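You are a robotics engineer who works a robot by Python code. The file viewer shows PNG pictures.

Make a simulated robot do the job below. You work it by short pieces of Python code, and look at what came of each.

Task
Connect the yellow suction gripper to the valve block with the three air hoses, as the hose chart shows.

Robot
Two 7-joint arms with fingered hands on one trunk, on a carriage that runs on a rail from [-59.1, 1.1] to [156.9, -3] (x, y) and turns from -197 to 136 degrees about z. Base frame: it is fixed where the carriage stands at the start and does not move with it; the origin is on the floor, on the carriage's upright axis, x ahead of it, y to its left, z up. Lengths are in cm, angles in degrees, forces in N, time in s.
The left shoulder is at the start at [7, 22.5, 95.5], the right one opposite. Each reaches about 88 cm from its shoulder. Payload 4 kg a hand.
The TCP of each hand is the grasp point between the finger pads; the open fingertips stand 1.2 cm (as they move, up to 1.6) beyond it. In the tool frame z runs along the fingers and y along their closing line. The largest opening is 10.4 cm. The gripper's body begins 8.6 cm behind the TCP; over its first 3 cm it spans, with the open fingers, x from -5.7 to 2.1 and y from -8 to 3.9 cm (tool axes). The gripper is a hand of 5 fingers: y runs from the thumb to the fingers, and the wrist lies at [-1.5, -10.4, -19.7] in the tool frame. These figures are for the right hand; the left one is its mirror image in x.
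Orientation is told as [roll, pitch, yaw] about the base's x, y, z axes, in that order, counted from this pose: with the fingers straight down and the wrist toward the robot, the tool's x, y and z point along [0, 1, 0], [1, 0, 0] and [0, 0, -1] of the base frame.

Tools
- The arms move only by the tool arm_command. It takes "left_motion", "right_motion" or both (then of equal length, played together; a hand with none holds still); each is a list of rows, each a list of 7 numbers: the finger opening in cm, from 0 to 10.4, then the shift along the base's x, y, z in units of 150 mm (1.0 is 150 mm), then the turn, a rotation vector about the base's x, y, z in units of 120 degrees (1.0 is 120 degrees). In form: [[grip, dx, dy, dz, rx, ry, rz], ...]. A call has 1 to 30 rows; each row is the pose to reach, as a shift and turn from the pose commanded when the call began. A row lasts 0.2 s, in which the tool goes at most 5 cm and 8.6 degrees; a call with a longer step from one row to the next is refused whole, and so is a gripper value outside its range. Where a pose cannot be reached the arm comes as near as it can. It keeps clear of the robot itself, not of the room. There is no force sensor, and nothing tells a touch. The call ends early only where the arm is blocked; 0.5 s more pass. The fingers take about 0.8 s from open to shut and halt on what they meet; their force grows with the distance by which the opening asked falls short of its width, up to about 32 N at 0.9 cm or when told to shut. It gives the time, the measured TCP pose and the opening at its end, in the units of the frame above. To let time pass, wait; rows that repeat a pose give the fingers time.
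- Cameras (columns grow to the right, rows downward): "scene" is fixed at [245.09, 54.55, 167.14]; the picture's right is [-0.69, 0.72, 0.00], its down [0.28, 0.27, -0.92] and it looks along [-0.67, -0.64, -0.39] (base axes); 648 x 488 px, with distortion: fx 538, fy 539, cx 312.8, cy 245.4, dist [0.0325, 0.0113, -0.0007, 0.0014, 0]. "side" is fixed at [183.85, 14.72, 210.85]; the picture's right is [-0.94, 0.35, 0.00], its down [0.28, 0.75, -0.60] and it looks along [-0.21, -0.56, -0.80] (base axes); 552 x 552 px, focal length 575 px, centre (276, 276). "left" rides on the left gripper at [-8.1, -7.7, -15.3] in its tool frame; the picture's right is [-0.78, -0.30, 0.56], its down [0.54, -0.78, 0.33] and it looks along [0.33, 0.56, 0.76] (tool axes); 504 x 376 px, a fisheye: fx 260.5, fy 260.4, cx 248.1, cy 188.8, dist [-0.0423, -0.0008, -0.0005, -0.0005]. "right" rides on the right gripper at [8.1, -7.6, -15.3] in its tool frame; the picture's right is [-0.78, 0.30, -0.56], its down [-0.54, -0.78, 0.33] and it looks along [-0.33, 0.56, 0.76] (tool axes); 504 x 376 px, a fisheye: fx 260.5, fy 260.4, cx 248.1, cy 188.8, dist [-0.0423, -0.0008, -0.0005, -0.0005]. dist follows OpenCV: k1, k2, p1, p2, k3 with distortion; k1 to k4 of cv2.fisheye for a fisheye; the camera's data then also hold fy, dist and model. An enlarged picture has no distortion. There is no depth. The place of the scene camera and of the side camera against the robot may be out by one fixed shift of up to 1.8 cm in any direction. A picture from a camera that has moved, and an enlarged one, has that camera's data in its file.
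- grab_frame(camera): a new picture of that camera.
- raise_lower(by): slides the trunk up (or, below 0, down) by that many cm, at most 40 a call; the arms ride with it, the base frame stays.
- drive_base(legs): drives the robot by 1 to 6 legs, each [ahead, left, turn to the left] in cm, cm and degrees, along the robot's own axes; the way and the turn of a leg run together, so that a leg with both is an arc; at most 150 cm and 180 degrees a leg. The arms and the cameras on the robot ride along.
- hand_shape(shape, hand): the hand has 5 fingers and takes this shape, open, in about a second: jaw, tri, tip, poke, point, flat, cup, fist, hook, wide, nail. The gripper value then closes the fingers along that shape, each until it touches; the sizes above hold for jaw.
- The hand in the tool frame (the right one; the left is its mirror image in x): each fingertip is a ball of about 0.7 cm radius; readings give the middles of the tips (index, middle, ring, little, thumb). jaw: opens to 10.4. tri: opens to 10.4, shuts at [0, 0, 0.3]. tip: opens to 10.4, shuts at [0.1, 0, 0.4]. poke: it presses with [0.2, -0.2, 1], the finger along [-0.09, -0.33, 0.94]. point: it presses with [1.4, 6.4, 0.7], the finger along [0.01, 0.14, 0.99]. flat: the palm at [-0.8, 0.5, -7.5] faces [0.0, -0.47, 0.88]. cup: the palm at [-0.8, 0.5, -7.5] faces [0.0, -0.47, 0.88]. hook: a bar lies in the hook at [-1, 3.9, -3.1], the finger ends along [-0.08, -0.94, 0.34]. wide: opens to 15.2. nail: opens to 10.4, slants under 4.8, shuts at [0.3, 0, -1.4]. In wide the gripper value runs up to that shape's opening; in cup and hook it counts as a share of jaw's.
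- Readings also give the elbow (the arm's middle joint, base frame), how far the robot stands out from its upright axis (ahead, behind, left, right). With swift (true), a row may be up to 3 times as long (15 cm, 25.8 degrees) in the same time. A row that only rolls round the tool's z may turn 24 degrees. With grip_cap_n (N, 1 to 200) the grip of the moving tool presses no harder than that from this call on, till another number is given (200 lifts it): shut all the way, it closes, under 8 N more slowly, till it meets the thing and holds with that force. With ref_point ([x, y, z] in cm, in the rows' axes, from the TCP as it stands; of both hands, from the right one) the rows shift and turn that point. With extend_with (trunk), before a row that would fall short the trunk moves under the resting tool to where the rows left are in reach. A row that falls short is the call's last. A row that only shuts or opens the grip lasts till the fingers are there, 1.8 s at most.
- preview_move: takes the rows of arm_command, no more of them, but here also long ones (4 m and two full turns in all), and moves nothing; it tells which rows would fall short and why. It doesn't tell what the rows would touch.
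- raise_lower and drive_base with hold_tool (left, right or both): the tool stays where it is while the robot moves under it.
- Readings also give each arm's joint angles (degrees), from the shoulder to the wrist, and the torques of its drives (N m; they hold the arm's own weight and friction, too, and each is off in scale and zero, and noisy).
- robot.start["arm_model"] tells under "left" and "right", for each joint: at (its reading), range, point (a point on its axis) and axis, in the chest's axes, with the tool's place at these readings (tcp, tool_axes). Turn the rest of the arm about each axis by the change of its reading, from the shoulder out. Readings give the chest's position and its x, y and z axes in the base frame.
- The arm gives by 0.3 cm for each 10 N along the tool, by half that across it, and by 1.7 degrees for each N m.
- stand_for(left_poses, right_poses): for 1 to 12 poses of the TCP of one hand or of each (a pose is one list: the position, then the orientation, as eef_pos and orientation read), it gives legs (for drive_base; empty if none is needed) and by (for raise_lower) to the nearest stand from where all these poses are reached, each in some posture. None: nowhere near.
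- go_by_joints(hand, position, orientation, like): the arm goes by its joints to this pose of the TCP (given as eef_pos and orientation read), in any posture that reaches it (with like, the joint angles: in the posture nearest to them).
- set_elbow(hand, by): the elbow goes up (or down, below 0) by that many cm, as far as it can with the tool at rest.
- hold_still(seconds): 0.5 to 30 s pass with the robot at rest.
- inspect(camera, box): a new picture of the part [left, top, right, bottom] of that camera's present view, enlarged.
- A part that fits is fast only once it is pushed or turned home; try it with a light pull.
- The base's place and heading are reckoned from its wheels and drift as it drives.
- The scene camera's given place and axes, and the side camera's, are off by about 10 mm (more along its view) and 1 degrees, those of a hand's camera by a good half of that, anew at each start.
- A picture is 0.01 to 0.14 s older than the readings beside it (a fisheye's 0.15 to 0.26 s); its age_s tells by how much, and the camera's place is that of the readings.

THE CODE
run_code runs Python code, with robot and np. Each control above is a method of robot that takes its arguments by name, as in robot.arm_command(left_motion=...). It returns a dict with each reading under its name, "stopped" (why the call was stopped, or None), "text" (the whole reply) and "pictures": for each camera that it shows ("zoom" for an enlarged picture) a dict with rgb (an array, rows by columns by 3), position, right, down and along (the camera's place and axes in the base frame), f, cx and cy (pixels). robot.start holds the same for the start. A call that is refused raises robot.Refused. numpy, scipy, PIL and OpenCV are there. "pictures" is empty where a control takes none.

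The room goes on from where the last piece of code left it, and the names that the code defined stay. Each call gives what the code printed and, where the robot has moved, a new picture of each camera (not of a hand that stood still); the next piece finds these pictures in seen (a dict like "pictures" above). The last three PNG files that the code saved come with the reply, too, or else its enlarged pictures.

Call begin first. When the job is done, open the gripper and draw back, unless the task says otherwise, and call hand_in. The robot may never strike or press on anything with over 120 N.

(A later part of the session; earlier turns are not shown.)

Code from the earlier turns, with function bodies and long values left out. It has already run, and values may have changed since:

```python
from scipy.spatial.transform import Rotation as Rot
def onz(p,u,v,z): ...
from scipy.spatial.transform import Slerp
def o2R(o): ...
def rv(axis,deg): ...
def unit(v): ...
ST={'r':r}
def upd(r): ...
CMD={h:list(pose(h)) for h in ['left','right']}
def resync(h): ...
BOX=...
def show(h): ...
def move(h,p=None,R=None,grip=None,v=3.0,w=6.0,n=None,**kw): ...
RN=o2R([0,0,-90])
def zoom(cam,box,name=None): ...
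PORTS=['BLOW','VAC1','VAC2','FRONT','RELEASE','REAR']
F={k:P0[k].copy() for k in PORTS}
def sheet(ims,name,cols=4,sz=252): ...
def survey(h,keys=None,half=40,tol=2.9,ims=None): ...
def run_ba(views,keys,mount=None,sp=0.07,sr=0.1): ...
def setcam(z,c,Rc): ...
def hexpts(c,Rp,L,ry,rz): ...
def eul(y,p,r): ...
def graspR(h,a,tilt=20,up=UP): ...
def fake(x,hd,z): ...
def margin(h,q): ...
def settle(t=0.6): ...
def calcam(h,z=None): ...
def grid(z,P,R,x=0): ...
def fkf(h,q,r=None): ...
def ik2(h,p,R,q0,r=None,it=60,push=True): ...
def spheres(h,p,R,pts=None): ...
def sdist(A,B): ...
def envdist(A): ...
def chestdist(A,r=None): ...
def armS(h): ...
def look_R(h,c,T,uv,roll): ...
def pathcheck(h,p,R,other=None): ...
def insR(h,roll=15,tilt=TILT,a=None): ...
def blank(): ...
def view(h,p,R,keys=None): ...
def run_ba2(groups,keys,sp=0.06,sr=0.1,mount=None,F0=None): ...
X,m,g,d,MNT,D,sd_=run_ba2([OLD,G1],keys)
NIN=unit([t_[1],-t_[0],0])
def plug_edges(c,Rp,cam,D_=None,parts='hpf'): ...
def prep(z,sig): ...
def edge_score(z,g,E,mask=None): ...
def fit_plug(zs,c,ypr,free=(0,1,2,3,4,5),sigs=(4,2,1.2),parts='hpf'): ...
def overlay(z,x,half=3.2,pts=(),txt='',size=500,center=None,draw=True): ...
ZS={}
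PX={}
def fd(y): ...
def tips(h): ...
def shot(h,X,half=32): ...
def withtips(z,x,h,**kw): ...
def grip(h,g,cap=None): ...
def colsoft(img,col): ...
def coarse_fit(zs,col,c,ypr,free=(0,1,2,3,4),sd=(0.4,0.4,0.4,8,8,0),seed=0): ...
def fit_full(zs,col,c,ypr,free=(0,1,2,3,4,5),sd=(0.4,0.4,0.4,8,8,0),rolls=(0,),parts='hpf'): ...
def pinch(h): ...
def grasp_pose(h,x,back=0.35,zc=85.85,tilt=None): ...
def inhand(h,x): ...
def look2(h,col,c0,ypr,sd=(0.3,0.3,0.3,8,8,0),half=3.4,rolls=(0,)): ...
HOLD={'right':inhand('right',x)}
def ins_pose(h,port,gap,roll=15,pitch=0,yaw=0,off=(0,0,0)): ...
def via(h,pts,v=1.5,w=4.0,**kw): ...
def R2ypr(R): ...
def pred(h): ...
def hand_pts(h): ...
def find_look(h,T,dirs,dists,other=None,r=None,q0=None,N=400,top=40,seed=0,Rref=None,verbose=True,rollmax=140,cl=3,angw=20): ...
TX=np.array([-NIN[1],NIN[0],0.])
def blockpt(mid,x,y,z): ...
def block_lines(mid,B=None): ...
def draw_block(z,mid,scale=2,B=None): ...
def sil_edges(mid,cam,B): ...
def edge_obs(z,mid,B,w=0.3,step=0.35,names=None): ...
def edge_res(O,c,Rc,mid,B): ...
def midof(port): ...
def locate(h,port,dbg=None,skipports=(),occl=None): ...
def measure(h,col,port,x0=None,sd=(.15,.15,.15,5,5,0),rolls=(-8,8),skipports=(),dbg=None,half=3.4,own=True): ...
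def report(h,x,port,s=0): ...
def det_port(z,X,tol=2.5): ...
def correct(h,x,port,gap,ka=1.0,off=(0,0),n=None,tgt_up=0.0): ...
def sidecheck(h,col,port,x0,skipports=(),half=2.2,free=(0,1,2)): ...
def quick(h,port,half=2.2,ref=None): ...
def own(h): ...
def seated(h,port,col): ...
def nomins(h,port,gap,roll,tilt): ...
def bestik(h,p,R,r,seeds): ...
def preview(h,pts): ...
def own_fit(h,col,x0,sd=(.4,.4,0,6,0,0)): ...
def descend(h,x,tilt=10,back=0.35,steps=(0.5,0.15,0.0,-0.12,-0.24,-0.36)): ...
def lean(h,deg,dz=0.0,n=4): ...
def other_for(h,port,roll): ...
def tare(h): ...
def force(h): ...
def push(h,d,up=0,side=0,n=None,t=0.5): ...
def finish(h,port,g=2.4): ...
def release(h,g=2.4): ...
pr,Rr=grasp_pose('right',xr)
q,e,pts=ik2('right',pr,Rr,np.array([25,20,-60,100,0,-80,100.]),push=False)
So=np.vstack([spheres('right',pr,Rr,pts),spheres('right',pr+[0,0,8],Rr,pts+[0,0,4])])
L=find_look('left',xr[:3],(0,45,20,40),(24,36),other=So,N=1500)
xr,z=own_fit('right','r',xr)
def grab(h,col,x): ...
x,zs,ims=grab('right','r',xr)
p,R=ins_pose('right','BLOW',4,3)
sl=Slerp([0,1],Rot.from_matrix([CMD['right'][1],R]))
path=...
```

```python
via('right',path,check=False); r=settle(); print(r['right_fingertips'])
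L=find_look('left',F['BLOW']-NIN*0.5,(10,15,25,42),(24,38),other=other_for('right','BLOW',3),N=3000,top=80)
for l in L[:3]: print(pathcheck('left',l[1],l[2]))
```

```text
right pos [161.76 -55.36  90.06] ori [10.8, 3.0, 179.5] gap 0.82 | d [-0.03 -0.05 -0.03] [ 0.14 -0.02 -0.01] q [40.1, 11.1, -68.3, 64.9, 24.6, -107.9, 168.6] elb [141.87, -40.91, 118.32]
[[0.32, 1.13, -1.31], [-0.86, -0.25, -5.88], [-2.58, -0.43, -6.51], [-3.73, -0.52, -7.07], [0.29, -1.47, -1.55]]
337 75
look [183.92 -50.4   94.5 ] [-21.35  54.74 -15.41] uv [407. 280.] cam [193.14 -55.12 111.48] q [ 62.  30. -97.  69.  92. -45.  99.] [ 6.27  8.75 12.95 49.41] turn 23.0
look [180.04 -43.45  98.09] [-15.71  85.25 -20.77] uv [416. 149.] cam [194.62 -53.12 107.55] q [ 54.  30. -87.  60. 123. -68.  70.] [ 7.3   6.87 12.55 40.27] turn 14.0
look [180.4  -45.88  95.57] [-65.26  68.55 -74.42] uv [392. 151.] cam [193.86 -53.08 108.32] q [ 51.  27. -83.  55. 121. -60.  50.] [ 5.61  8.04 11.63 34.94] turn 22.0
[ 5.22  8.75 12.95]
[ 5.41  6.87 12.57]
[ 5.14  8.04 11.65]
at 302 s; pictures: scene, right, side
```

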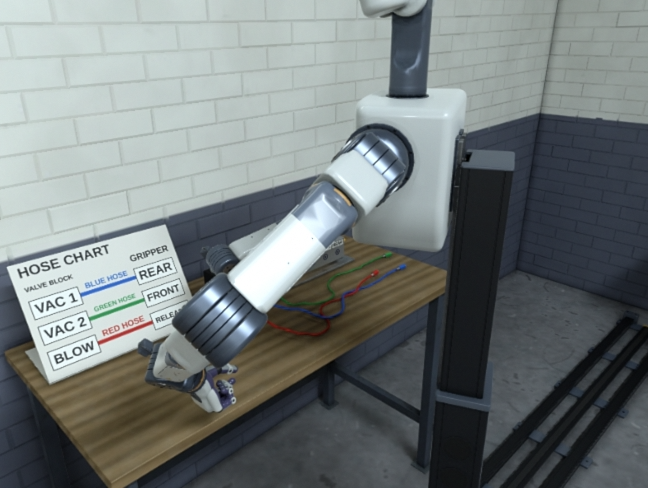

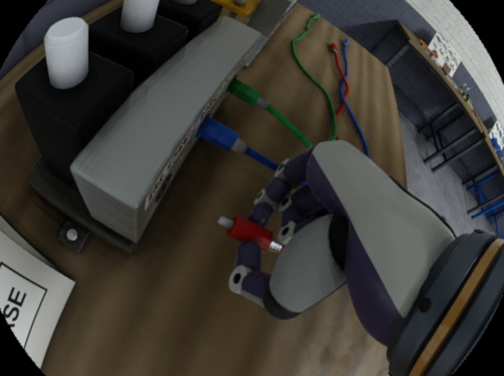

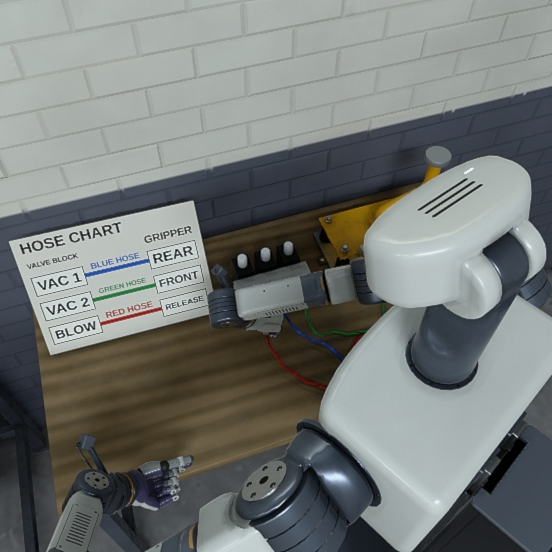

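```python
move('left',L[2][1]+[0.5,0,0.5],L[2][2]); settle(); SK=('VAC2','VAC1')
x,zs,ims=measure('right','r','BLOW',sd=(.3,.3,.3,8,8,0),rolls=(-15,0,15),skipports=SK)
x0=correct('right',x,'BLOW',1.4)
x,zs,ims2=measure('right','r','BLOW',x0,skipports=SK); sheet(ims+ims2,'a1.png',cols=2,sz=520); print(ST['r']['right_fingertips'])
```

```text
left pos [180.88 -45.88  96.08] ori [-65.3, 68.6, -74.4] gap 1.54 | d [-0.02 -0.    0.01] [0.05 0.03 0.06] q [51.0, 28.0, -82.8, 55.3, 121.0, -61.0, 49.7] elb [200.54, -15.85, 124.52]
 loc left [ 0.01  0.06 -0.03  0.03 -0.13 -0.02] {'bt': (200, -0.005), 'fr': (49, 0.0), 'tr': (33, 0.005)} [('BLOW', 0.006)]
 loc right [ 0.08 -0.03  0.05  0.01 -0.11 -0.18] {'bt': (83, -0.032), 'fr': (34, -0.005), 'tr': (20, 0.002)} []
tip rel port: side 0.11 up -0.01 gap 4.04 | axis side 1.6 up 3.0 | roll -10 score 0.85 in tool [ 0.54 -0.27 -1.23] [ 0.99 -0.02  0.14]
right pos [161.82 -57.92  90.25] ori [7.8, 3.1, 177.7] gap 0.82 | d [ 0.12 -0.04  0.01] [ 0.11 -0.14 -0.04] q [43.6, 9.7, -67.3, 57.3, 28.1, -105.6, 164.4] elb [143.11, -42.13, 119.57]
 loc left [-0.02  0.06 -0.07  0.1  -0.04 -0.04] {'bt': (202, 0.002), 'fr': (6, 0.023), 'tr': (32, -0.002)} []
 loc right [-0.    0.07  0.06 -0.01 -0.01  0.  ] {'bt': (72, -0.011), 'fl': (20, 0.001), 'ft': (96, -0.007), 'tr': (17, 0.003)} []
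tip rel port: side -0.06 up 0.10 gap 1.37 | axis side -0.2 up -1.2 | roll -10 score 0.86 in tool [ 0.57 -0.11 -1.39] [ 0.99 -0.02  0.16]
[[0.32, 1.13, -1.31], [-0.86, -0.25, -5.88], [-2.58, -0.43, -6.51], [-3.73, -0.52, -7.07], [0.29, -1.47, -1.55]]
at 307 s; pictures: scene, right, left, side, a1.png
```

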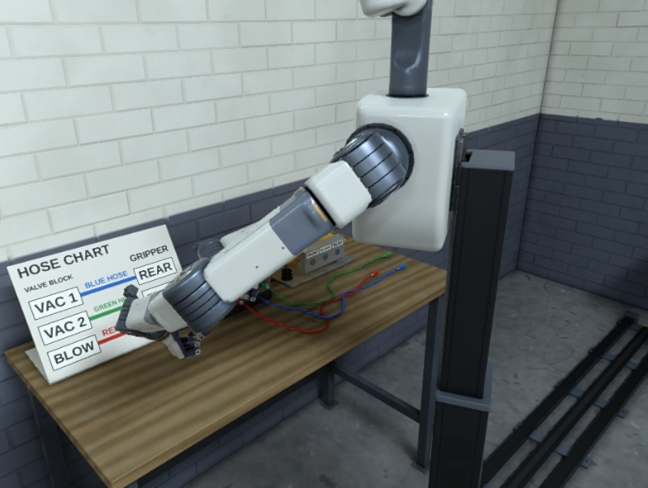

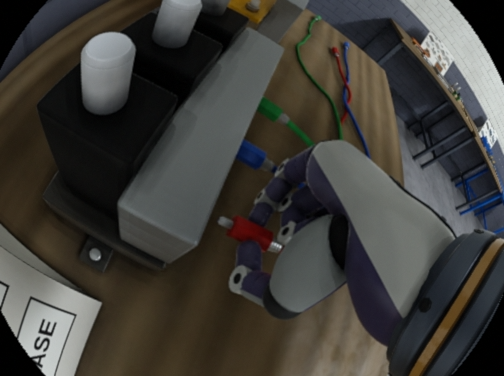

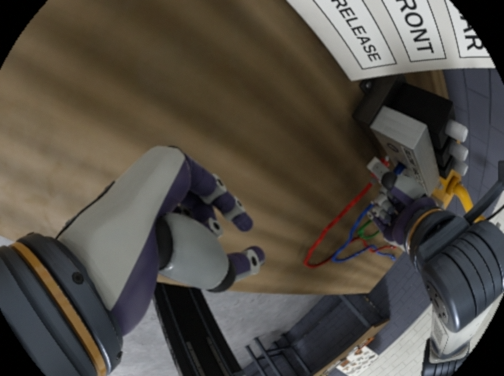

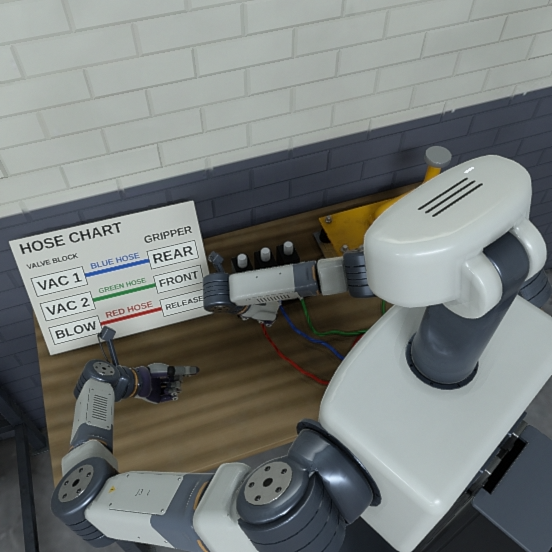

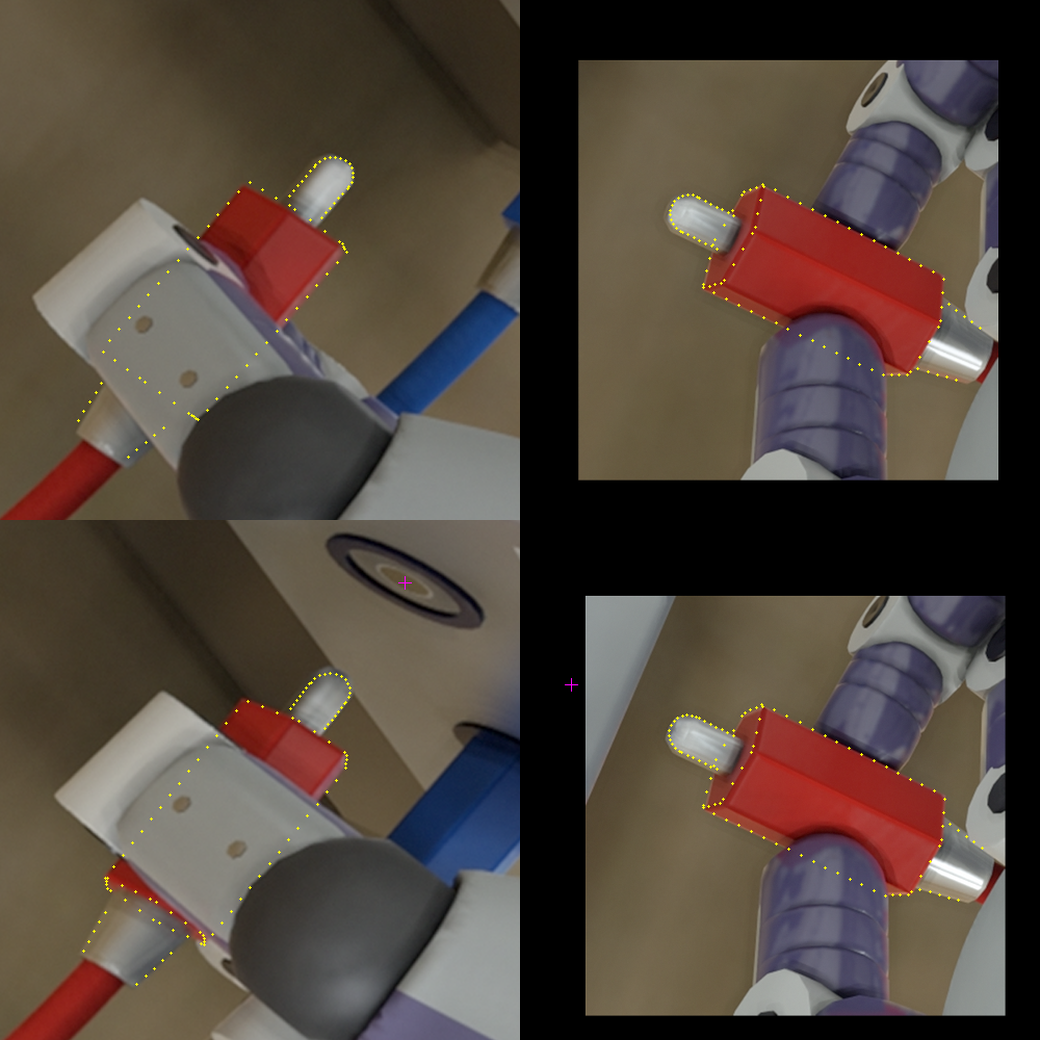

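```python
x0=correct('right',x,'BLOW',0.2,ka=0.5)
x,zs,ims=sidecheck('right','r','BLOW',x0,skipports=SK); sheet(ims,'a1.png',cols=3,sz=480); ZH=zs[0]; tare('right')
```

```text
right pos [161.82 -59.2   90.11] ori [8.1, 3.3, 177.8] gap 0.82 | d [ 0.08 -0.14 -0.  ] [ 0.38 -0.34 -0.07] q [44.4, 9.1, -67.1, 54.5, 27.7, -103.9, 163.1] elb [143.77, -42.43, 120.33]
 loc left [-0.06  0.12 -0.2  -0.    0.07  0.17] {'bt': (203, 0.046), 'fr': (53, 0.042), 'tr': (17, -0.012)} []
 loc right [ 0.    0.11 -0.03  0.06  0.07 -0.03] {'bt': (70, 0.079), 'fl': (20, -0.001), 'ft': (94, 0.005), 'tr': (16, -0.001)} []
tip rel port: side 0.01 up 0.05 gap 0.14 | axis side -1.2 up 1.1 | roll -8 score 0.60 in tool [ 0.52 -0.14 -1.41] [ 0.99 -0.    0.12]
at 308 s; pictures: scene, right, side, a1.png
```

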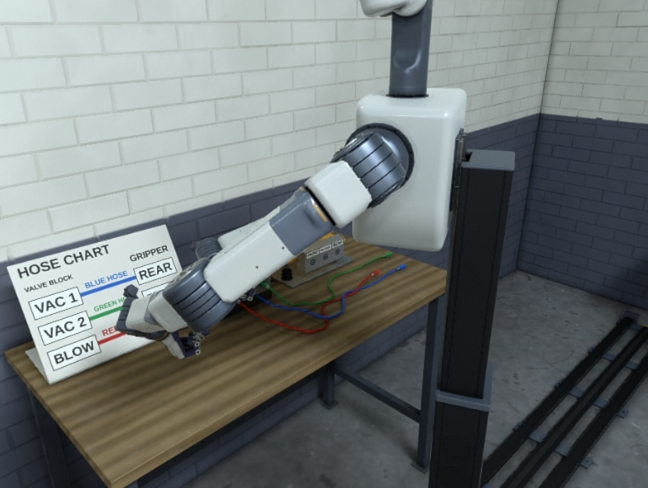

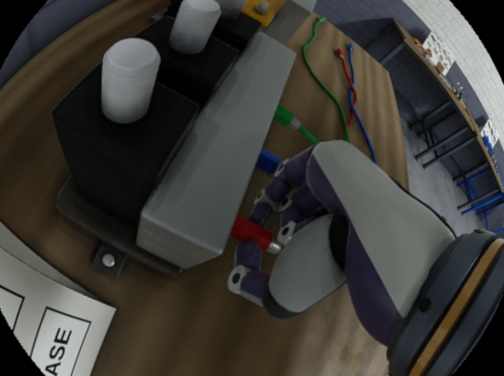

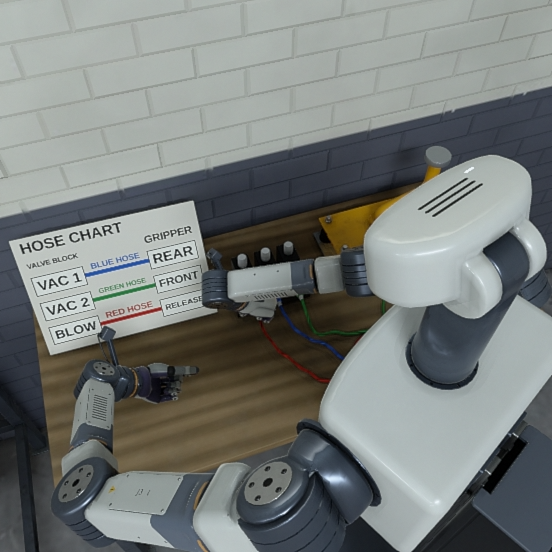

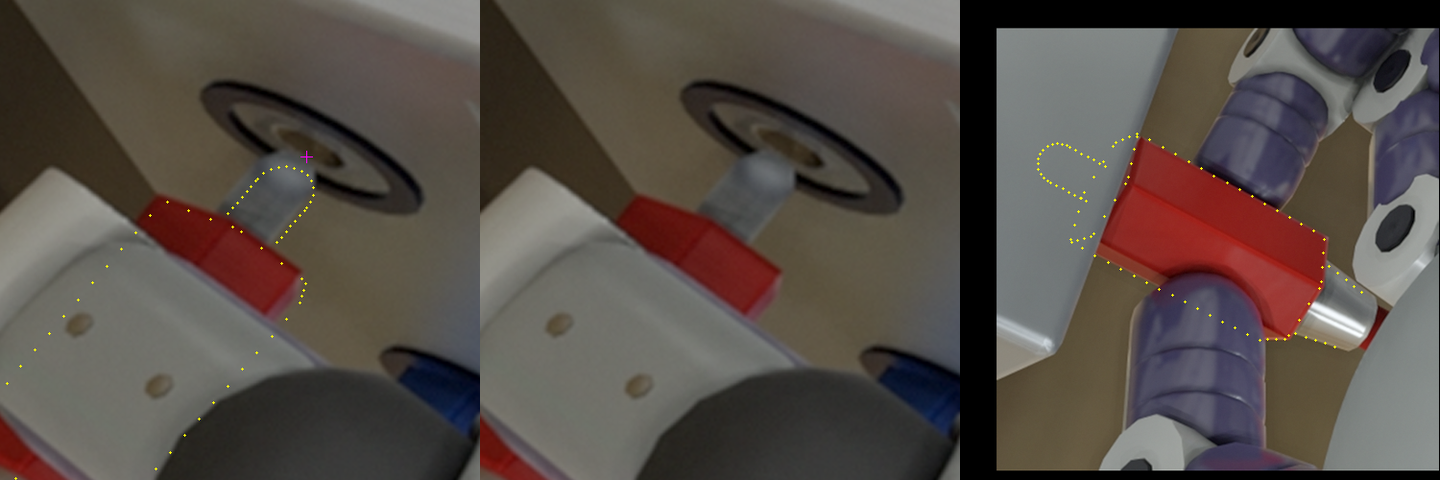

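```python
ims=[]
push('right',0.5); ims+=[quick('right','BLOW',ref=ZH),own('right')]
grip('right',0,20)
push('right',0.4); ims+=[quick('right','BLOW',ref=ZH),own('right')]
sheet(ims[0::2]+ims[1::2],'a1.png',cols=2,sz=480)
```

```text
push 0.5 d [-0.04 -0.05 -0.05] F(in,side,up) [ 4.   2.7 -0.5] [0.63, 0.97, -1.44] [0.27, -1.24, -1.58] 0.82
grip 0.72 [0.41, 1.01, -1.45] [0.27, -1.24, -1.58] None
push 0.4 d [ 0.06  0.23 -0.05] F(in,side,up) [ 6.8  1.5 -1.1] [0.41, 1.01, -1.45] [0.21, -1.29, -1.5] 0.72
at 312 s; pictures: scene, right, side, a1.png
```

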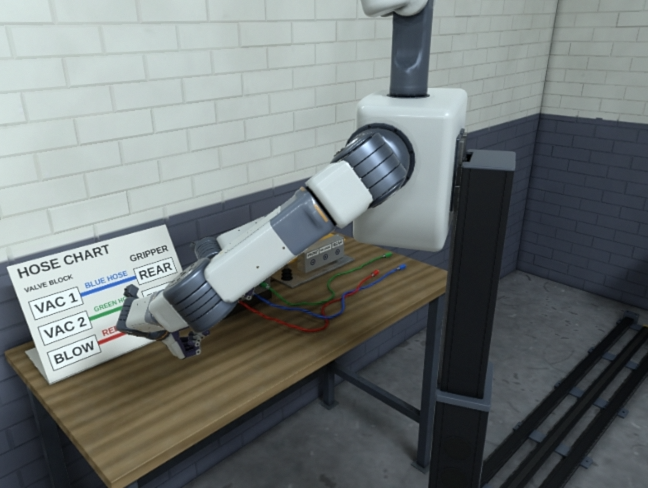

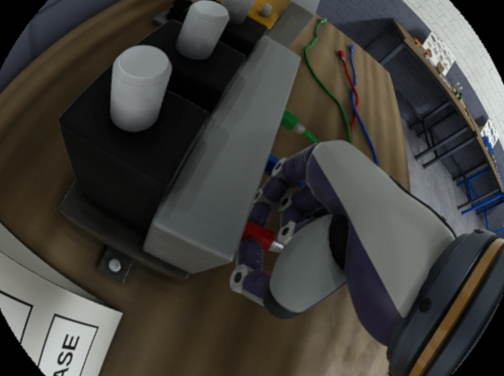

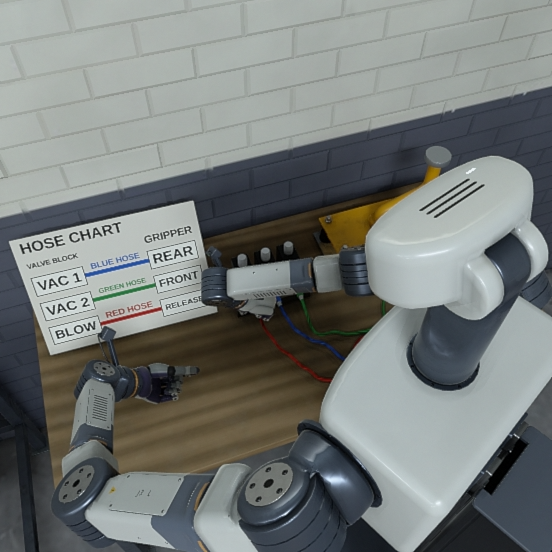

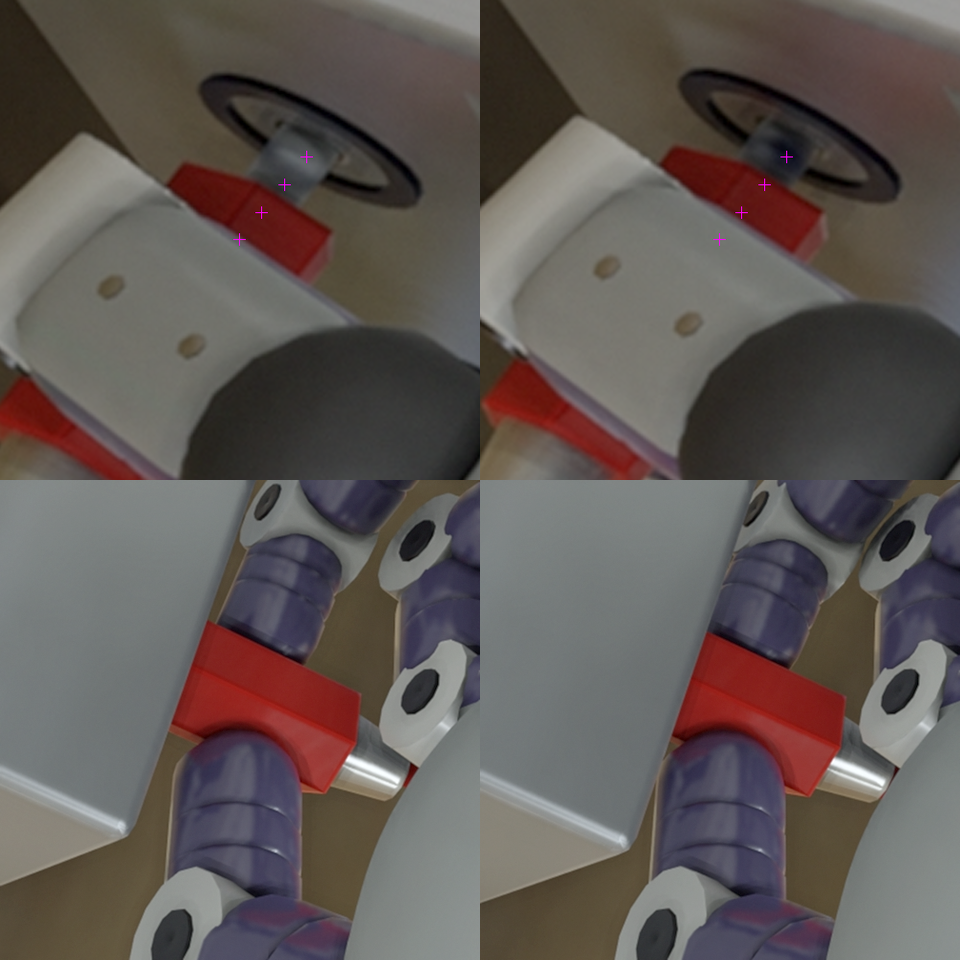

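```python
ims=[]
for i in range(3):
    f=push('right',0.3); ims+=[quick('right','BLOW',ref=ZH)]
    if f[0]>22: break
sheet(ims,'a1.png',cols=3,sz=480)
```

```text
push 0.3 d [0.03 0.43 0.05] F(in,side,up) [10.   2.1 -0.3] [0.41, 1.01, -1.45] [0.24, -1.38, -1.55] 0.72
push 0.3 d [0.17 0.71 0.05] F(in,side,up) [13.4  2.4 -0.7] [0.41, 1.01, -1.45] [0.24, -1.38, -1.55] 0.72
push 0.3 d [0.15 0.61 0.06] F(in,side,up) [11.9  1.3  0. ] [0.41, 1.01, -1.45] [0.24, -1.38, -1.55] 0.72
at 315 s; pictures: scene, right, side, a1.png
```

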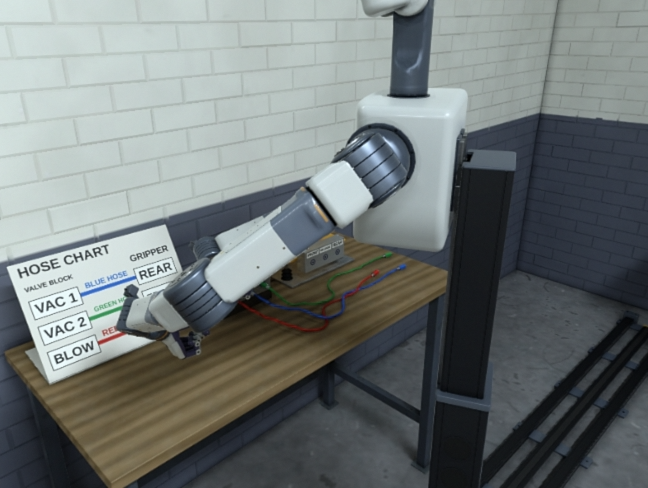

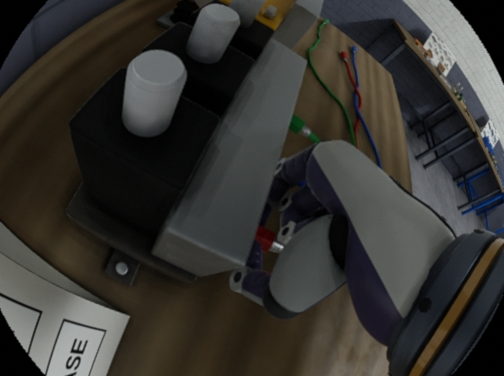

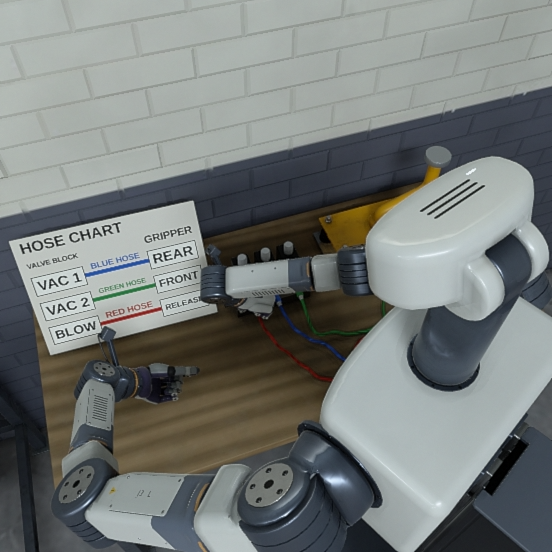

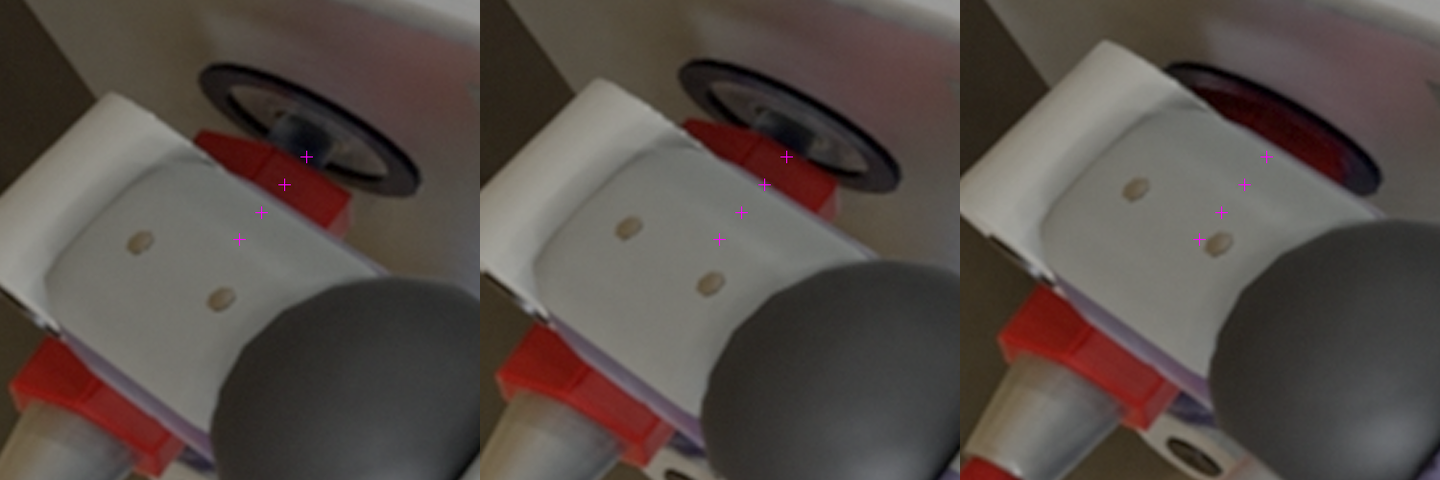

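```python
def finish(h,port):
    ims=[]; f=push(h,0.2); ims.append(quick(h,port,ref=ZH))
    f=push(h,-f[0]/15.0); f=push(h,-(f[0]+5)/15.0); ims.append(quick(h,port,ref=ZH)); held=f[0]<-3
    f=push(h,-f[0]/15.0); return ims,held
ims,held=finish('right','BLOW'); print(held)
if held: release('right'); ims.append(quick('right','BLOW',half=5))
sheet(ims,'a1.png',cols=3,sz=480)
```

```text
push 0.2 d [0.18 0.79 0.05] F(in,side,up) [14.7  2.1  0.8] [0.41, 1.01, -1.45] [0.4, -1.36, -1.64] 0.72
push -0.980706732137081 d [ 0.03 -0.07 -0.15] F(in,side,up) [ 0.4 -1.5  0.7] [0.54, 1.04, -1.39] [0.5, -1.26, -1.57] 0.72
push -0.3608575915174933 d [ 0.02 -0.38 -0.02] F(in,side,up) [-5.5 -3.3  0.6] [0.53, 0.98, -1.32] [0.6, -1.3, -1.53] 0.72
push 0.36714603126523965 d [ 0.1  -0.25 -0.02] F(in,side,up) [ 1.  -1.9  1.2] [0.53, 0.98, -1.32] [0.52, -1.28, -1.47] 0.71
True
grip 2.54 [0.2, 1.93, -1.51] [0.13, -1.99, -1.51] None
F after opening [ 0.4  0.1 -0.6]
right pos [161.61 -56.05  96.13] ori [8.4, 3.3, 177.7] gap 2.49 | d [0.11 0.03 0.02] [ 0.08 -0.32 -0.19] q [46.4, 15.7, -70.3, 73.6, 35.4, -115.1, 171.3] elb [140.44, -43.87, 121.08]
at 325 s; pictures: scene, right, side, a1.png
```

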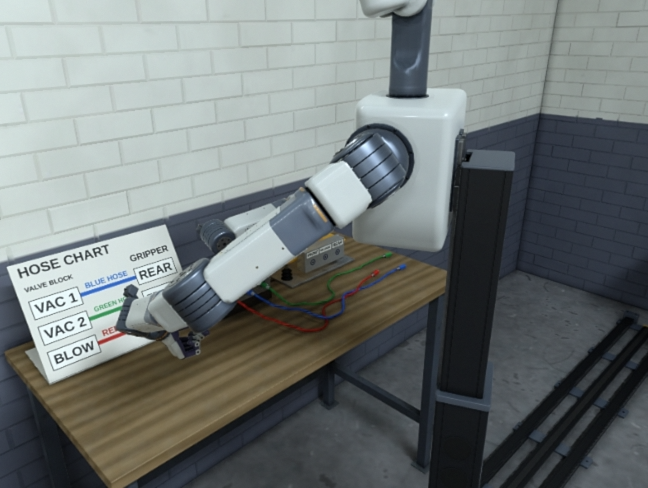

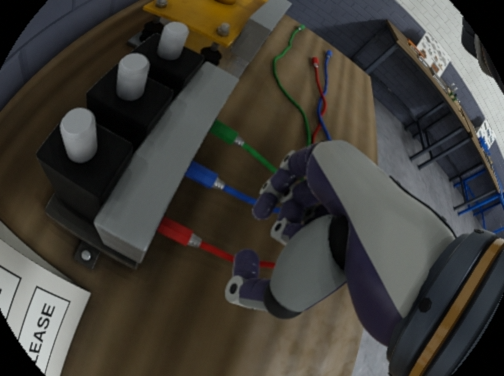

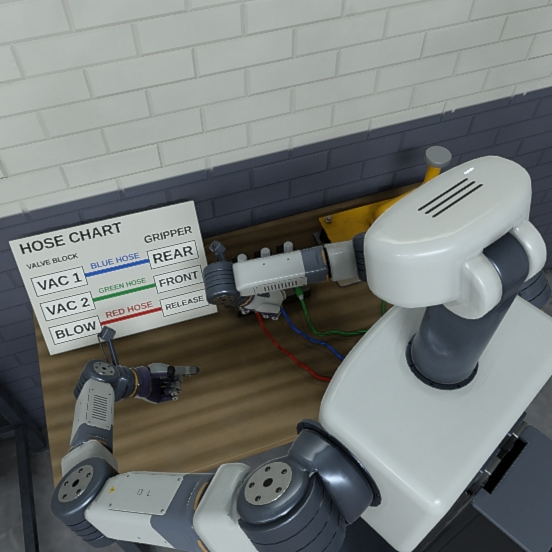

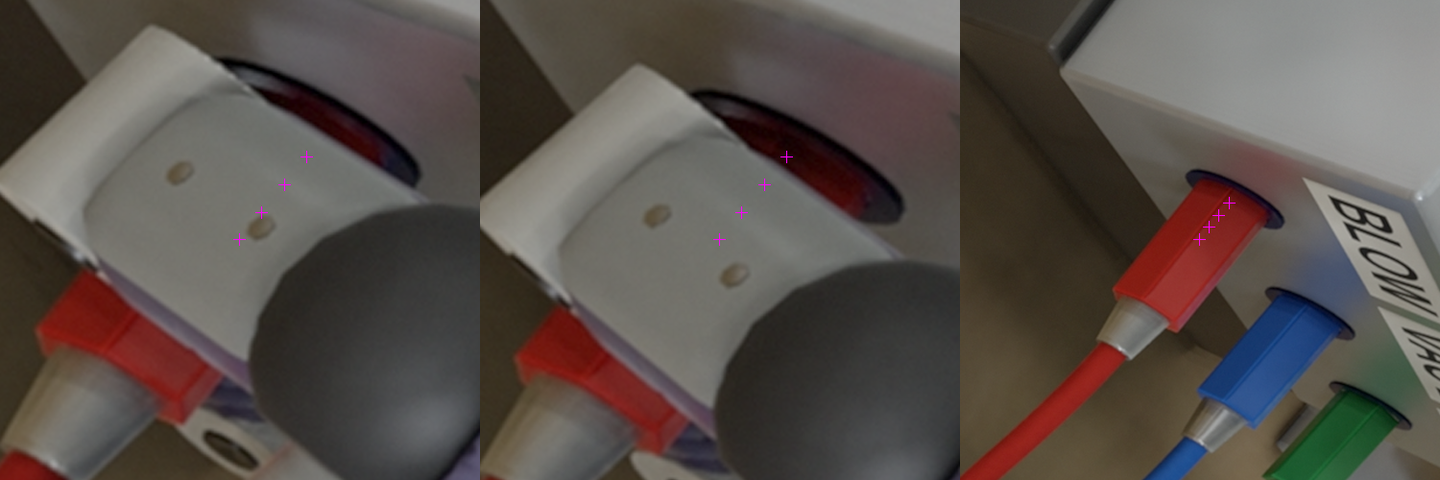

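```python
def body(a,l,z):
    r=ST['r']; C=np.array(r['chest axes']); c=np.array(r['chest position']); p=c+C[0]*a+C[1]*l; p[2]=z; return p
hd=ST['r']['robot x, y, heading'][2]; RB=o2R([0,0,hd])
pl=body(42,28,108); prk=body(42,-26,108); print(pl,prk)
print(pathcheck('left',pl,RB)); move('left',CMD['left'][0]+[3,4,5],None); move('left',pl,RB)
print(pathcheck('right',prk,RB))
sl=Slerp([0,1],Rot.from_matrix([CMD['right'][1],RB]))
via('right',[(CMD['right'][0]+[-2,4,4],sl(0.35).as_matrix()),(prk,RB)],v=3,w=7)
r=upd(robot.hand_shape(shape='nail',hand='left')); grip('left',2.6)
```

```text
[197.26 -29.04 108.  ] [148.37 -51.97 108.  ]
[ 7.35 12.46 13.03]
left pos [183.85 -41.88 101.15] ori [-65.2, 68.6, -74.1] gap 1.54 | d [-0.05 -0.    0.08] [ 0.06 -0.01  0.26] q [53.5, 40.6, -84.1, 71.8, 121.4, -60.2, 55.1] elb [205.38, -10.79, 127.8]
left pos [197.41 -28.94 108.16] ori [0.0, 0.0, -64.7] gap 1.54 | d [0.15 0.1  0.16] [0.  0.  0.1] q [64.6, 76.7, -97.9, 133.2, 23.5, -58.2, 79.0] elb [210.65, 6.22, 139.24]
[ 3.2  21.06  8.9 ]
right pos [148.51 -52.15 108.03] ori [-0.2, -0.1, -64.8] gap 2.49 | d [ 0.14 -0.18  0.03] [-0.18  0.14 -0.  ] q [68.1, 72.3, -102.1, 133.5, 22.2, -61.4, 82.6] elb [112.42, -42.31, 138.82]
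grip 2.65 [-0.2, 2.0, -1.43] [-0.1, -2.12, -1.53] None
at 337 s; pictures: scene, right, left, side
```

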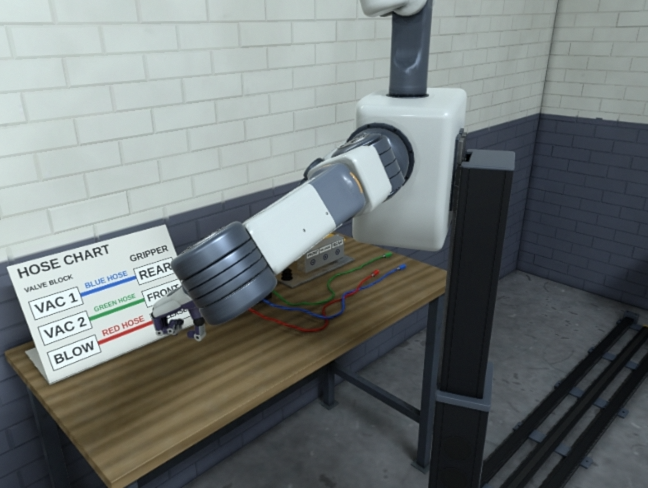

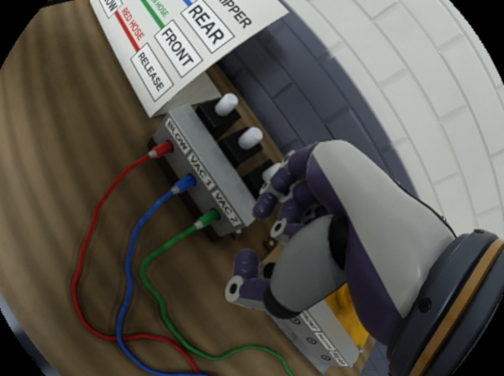

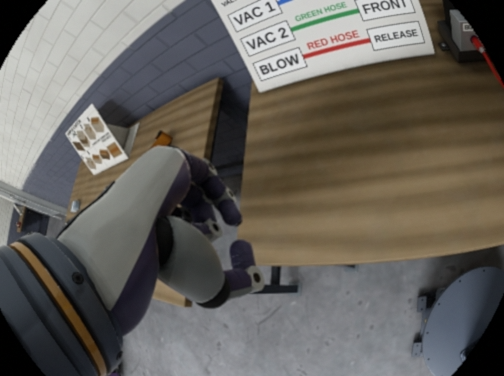

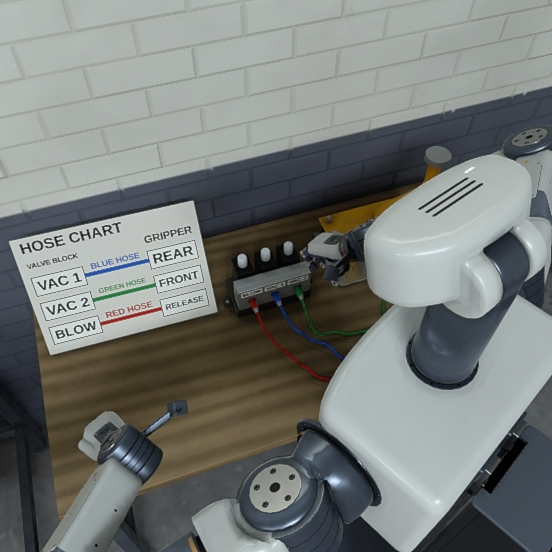

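```python
r=upd(robot.drive_base(legs=[[0,0,-25.2],[-0.58,-31,0],[0,0,-26]])); print(r['stopped'],r['robot x, y, heading'],r['chest position']); settle(); resync('left'); resync('right'); show('left'); show('right')
a=zoom('right',[0,0,376,376],None) if False else None
```

```text
None [123.07, -2.27, -116.1] [122.91, -2.33, 143.81]
left pos [129.68 -52.42 108.07] ori [0.0, 0.0, -115.9] gap 2.63 | d [0. 0. 0.] [0. 0. 0.] q [64.4, 76.5, -98.0, 133.0, 23.3, -58.2, 79.2] elb [165.62, -40.69, 138.99]
right pos [ 81.15 -28.68 108.12] ori [-0.3, -0.1, -116.2] gap 2.49 | d [0. 0. 0.] [0. 0. 0.] q [68.0, 72.3, -102.1, 133.4, 22.2, -61.5, 82.8] elb [66.25, 5.39, 138.92]
at 342 s; pictures: scene, right, left, side
```

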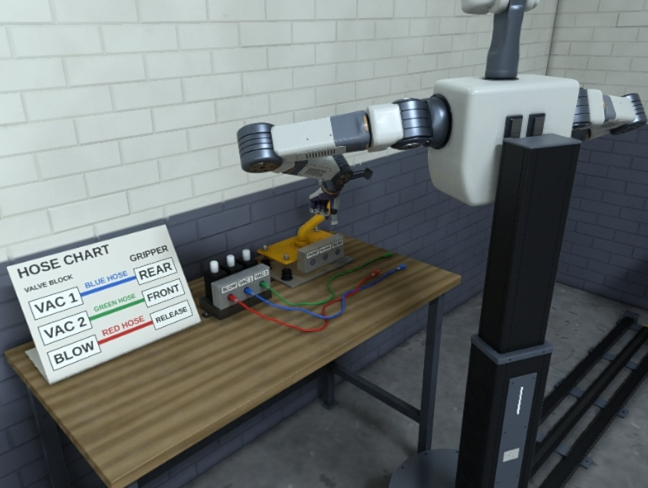

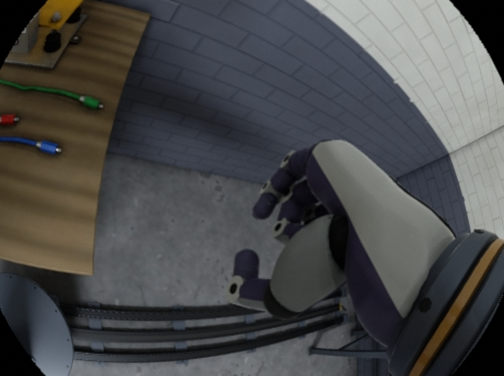

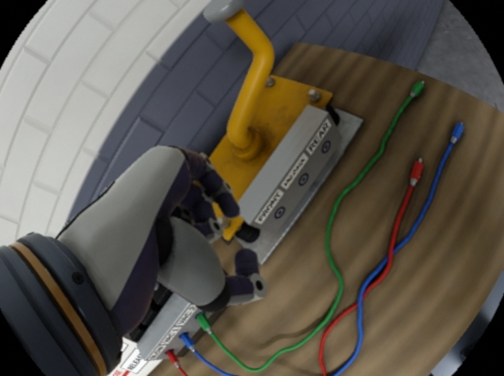

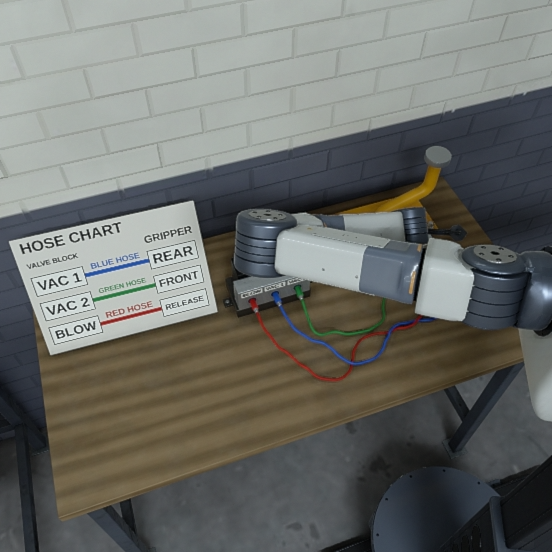

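```python
cl=calcam('left'); cr=calcam('right')
for k,uv in {'gB':(417,89),'rB':(417,171),'bB':(458,131)}.items(): F[k]=onz(cl,*uv,85.71); print(k,F[k])
print('table end',onz(cr,93,274,85),onz(cr,150,13,85), 'gB from right',onz(cr,91,102,85.71))
VIEWS=[]; KB=['FRONT','RELEASE','REAR','gB','rB','bB']
survey('left',KB)
view('left',[128,-47,99],RN,KB)
view('left',[117,-46,98],graspR('left',[-1,-0.1,0],15),KB)
view('left',[120,-47,97],graspR('left',[-0.7,-0.7,0],25),KB)
view('left',[132,-47,98],rv([1,0,0],-20)@RN,KB)
view('right',[96,-44,100],RN,KB)
view('right',[103,-46,97],rv([1,0,0],-25)@o2R([0,0,-70]),KB)
view('right',[106,-45,97],rv([0,1,0],-25)@RN,KB)
view('right',[90,-46,97],o2R([0,0,-105]),KB)
blank()
```

```text
gB [ 95.48 -54.72  85.71]
rB [110.51 -48.41  85.71]
bB [100.31 -44.61  85.71]
table end [ 91.19 -26.96  85.  ] [ 90.49 -90.    85.  ] gB from right [ 95.71 -54.69  85.71]
left [128, -47, 99] ['FRONT', 'RELEASE', 'REAR', 'rB'] [48.8, 58.0, -100.3, 128.4, 7.0, -84.8, 114.5]
left [117, -46, 98] ['REAR', 'gB', 'rB', 'bB'] [44.2, 43.8, -95.0, 120.8, 2.4, -84.9, 127.0]
left [120, -47, 97] ['FRONT', 'RELEASE', 'REAR', 'gB', 'rB', 'bB'] [30.7, 36.5, -83.3, 115.4, -3.2, -106.1, 155.4]
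left [132, -47, 98] ['FRONT', 'RELEASE', 'REAR', 'rB'] [34.3, 58.2, -102.2, 126.0, -25.0, -94.6, 121.5]
right [96, -44, 100] ['RELEASE', 'REAR', 'gB', 'rB', 'bB'] [65.6, 35.3, -103.8, 106.3, 24.5, -52.2, 71.1]
right [103, -46, 97] ['FRONT', 'RELEASE', 'REAR', 'rB', 'bB'] [48.5, 32.4, -100.3, 101.0, -23.5, -37.7, 78.7]
right [106, -45, 97] ['FRONT', 'RELEASE', 'REAR', 'rB'] [60.8, 29.6, -105.9, 97.1, 23.9, -28.0, 85.7]
right [90, -46, 97] ['gB', 'rB', 'bB'] [67.0, 34.5, -108.2, 97.4, 22.3, -51.6, 84.6]
at 361 s; pictures: scene, right, left, side, a1.png
```

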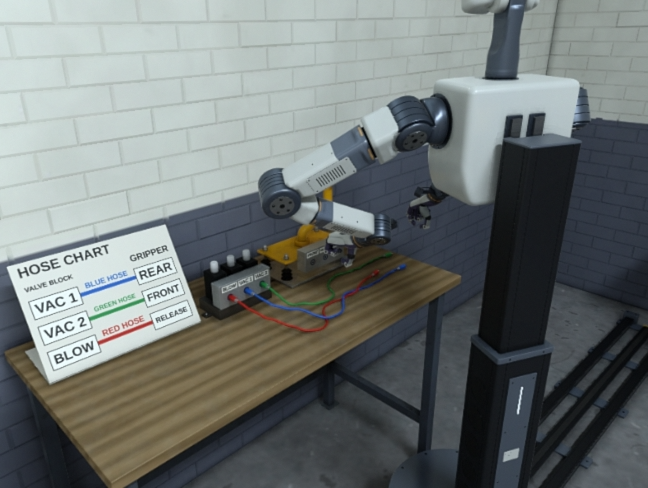

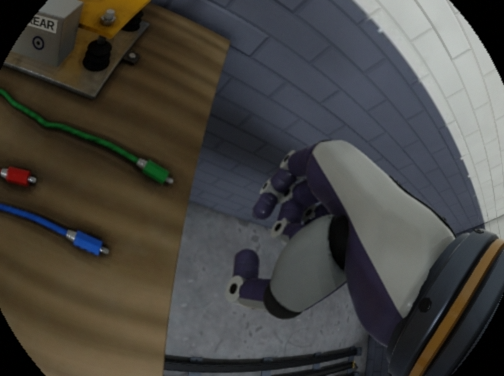

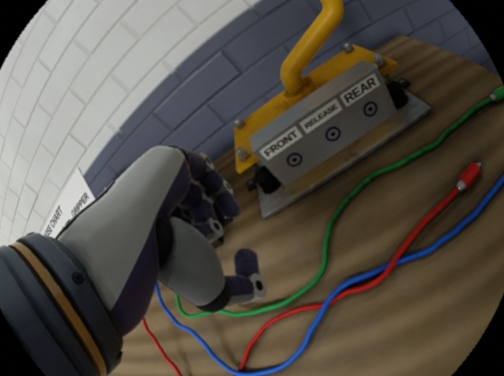

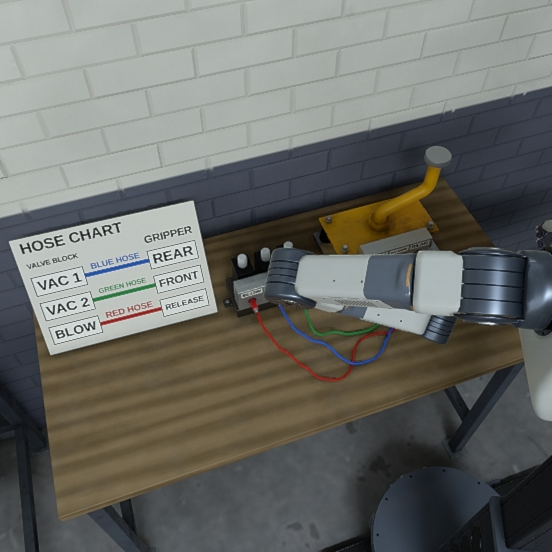

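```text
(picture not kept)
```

```python
G2=VIEWS
X,m,g,d,M_,D,sd_=run_ba2([G2],KB,mount=MNT)
for i,k in enumerate(KB): print(k,X[k],X[k]-F[k],sd_[3*i:3*i+3])
print('pose adj',d.std(0),np.abs(d).max(0),'rms',np.sqrt(np.mean([e**2 for h,k,e in D if k in PORTS])))
dlt=np.mean([X[k]-F[k] for k in KB[:3]],0); print('shift',dlt,'dir',unit(X['FRONT']-X['REAR']).round(4).tolist(),TX.round(4).tolist())
for k in PORTS: F[k]=F[k]+dlt
for k in KB[3:]: F[k]=X[k]
for k,y0 in [('gB',175),('rB',186),('bB',178)]:
    ZS[k]=[setcam(V['z'][k],V['c'],V['Rc']) for V in G2 if k in V['z']][:4]
    PX[k],s=fit_full(ZS[k],k[0],F[k],[y0,0,0],sd=(.15,.15,.1,8,2,0),rolls=(-15,0,15)); print(k,PX[k],s)
sheet([overlay(z,PX[k]) for k in KB[3:] for z in ZS[k][:3]],'a1.png',cols=3,sz=330)
xg=PX['gB'].copy(); pg,Rg=grasp_pose('left',xg)
q,e,pts=ik2('left',pg,Rg,np.array([45,10,-95,66,10,-70,120.]),push=False); print(q,e); So=np.vstack([spheres('left',pg,Rg,pts),spheres('left',pg+[0,0,8],Rg,pts+[0,0,4])])
BOX['table']=([90,-92,0],[217,-26,85.5])
L=find_look('right',xg[:3],(135,180,20,40),(24,36),other=So,N=1500); print(pathcheck('right',L[0][1],L[0][2]))
```

```text
FRONT [127.79 -61.33  91.57] [-0.03  0.03  0.01] [0.04 0.06 0.06]
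RELEASE [121.8  -61.22  91.57] [-0.03  0.04  0.01] [0.03 0.06 0.06]
REAR [115.8  -61.1   91.57] [-0.02  0.04  0.02] [0.03 0.06 0.06]
gB [ 95.46 -54.42  85.92] [-0.02  0.3   0.21] [0.06 0.07 0.11]
rB [110.6  -48.27  85.87] [0.09 0.14 0.16] [0.03 0.04 0.09]
bB [100.59 -44.54  85.91] [0.28 0.06 0.2 ] [0.05 0.04 0.1 ]
pose adj [0.05 0.04 0.04 0.03 0.02 0.04] [0.09 0.07 0.09 0.07 0.04 0.08] rms 0.006238330684595856
shift [-0.03  0.04  0.01] dir [0.9998, -0.0187, -0.0001] [0.9998, -0.0178, 0.0]
gB [ 95.44 -54.57  85.73 166.04  -3.53   0.28] 1.1472806066882244
rB [110.63 -48.31  85.8  187.97  -2.68   0.26] 1.2205501852070348
bB [100.61 -44.59  85.79 174.15  -1.12   0.26] 1.1963579414256966
[ 48.91   4.71 -97.99  52.06  13.83 -46.25 104.23] 3.036443950518289e-05
1089 5
look [ 74.27 -40.46  85.27] [ 27.01   7.19 -87.44] uv [125.  59.] cam [ 74.4  -35.03 103.23] q [  57.   32. -117.   36.   -7.   39.  115.] [14.46 15.59 13.07 16.42] turn 32.0
look [ 76.25 -50.27  90.61] [ 33.43 -17.14 -97.27] uv [ 83. 200.] cam [ 76.28 -37.86 104.68] q [ 51.  30. -98.  36.  14.  37.  89.] [13.55 13.04 12.31 15.93] turn 39.0
look [ 73.37 -47.85  89.54] [ 27.91  -2.41 -93.21] uv [ 79. 145.] cam [ 73.94 -39.53 106.35] q [  60.   29. -117.   33.    6.   37.  109.] [15.95 14.18 12.56 12.97] turn 31.0
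[ 8.26 22.22 12.4 ]
at 361 s; pictures: a1.png
```

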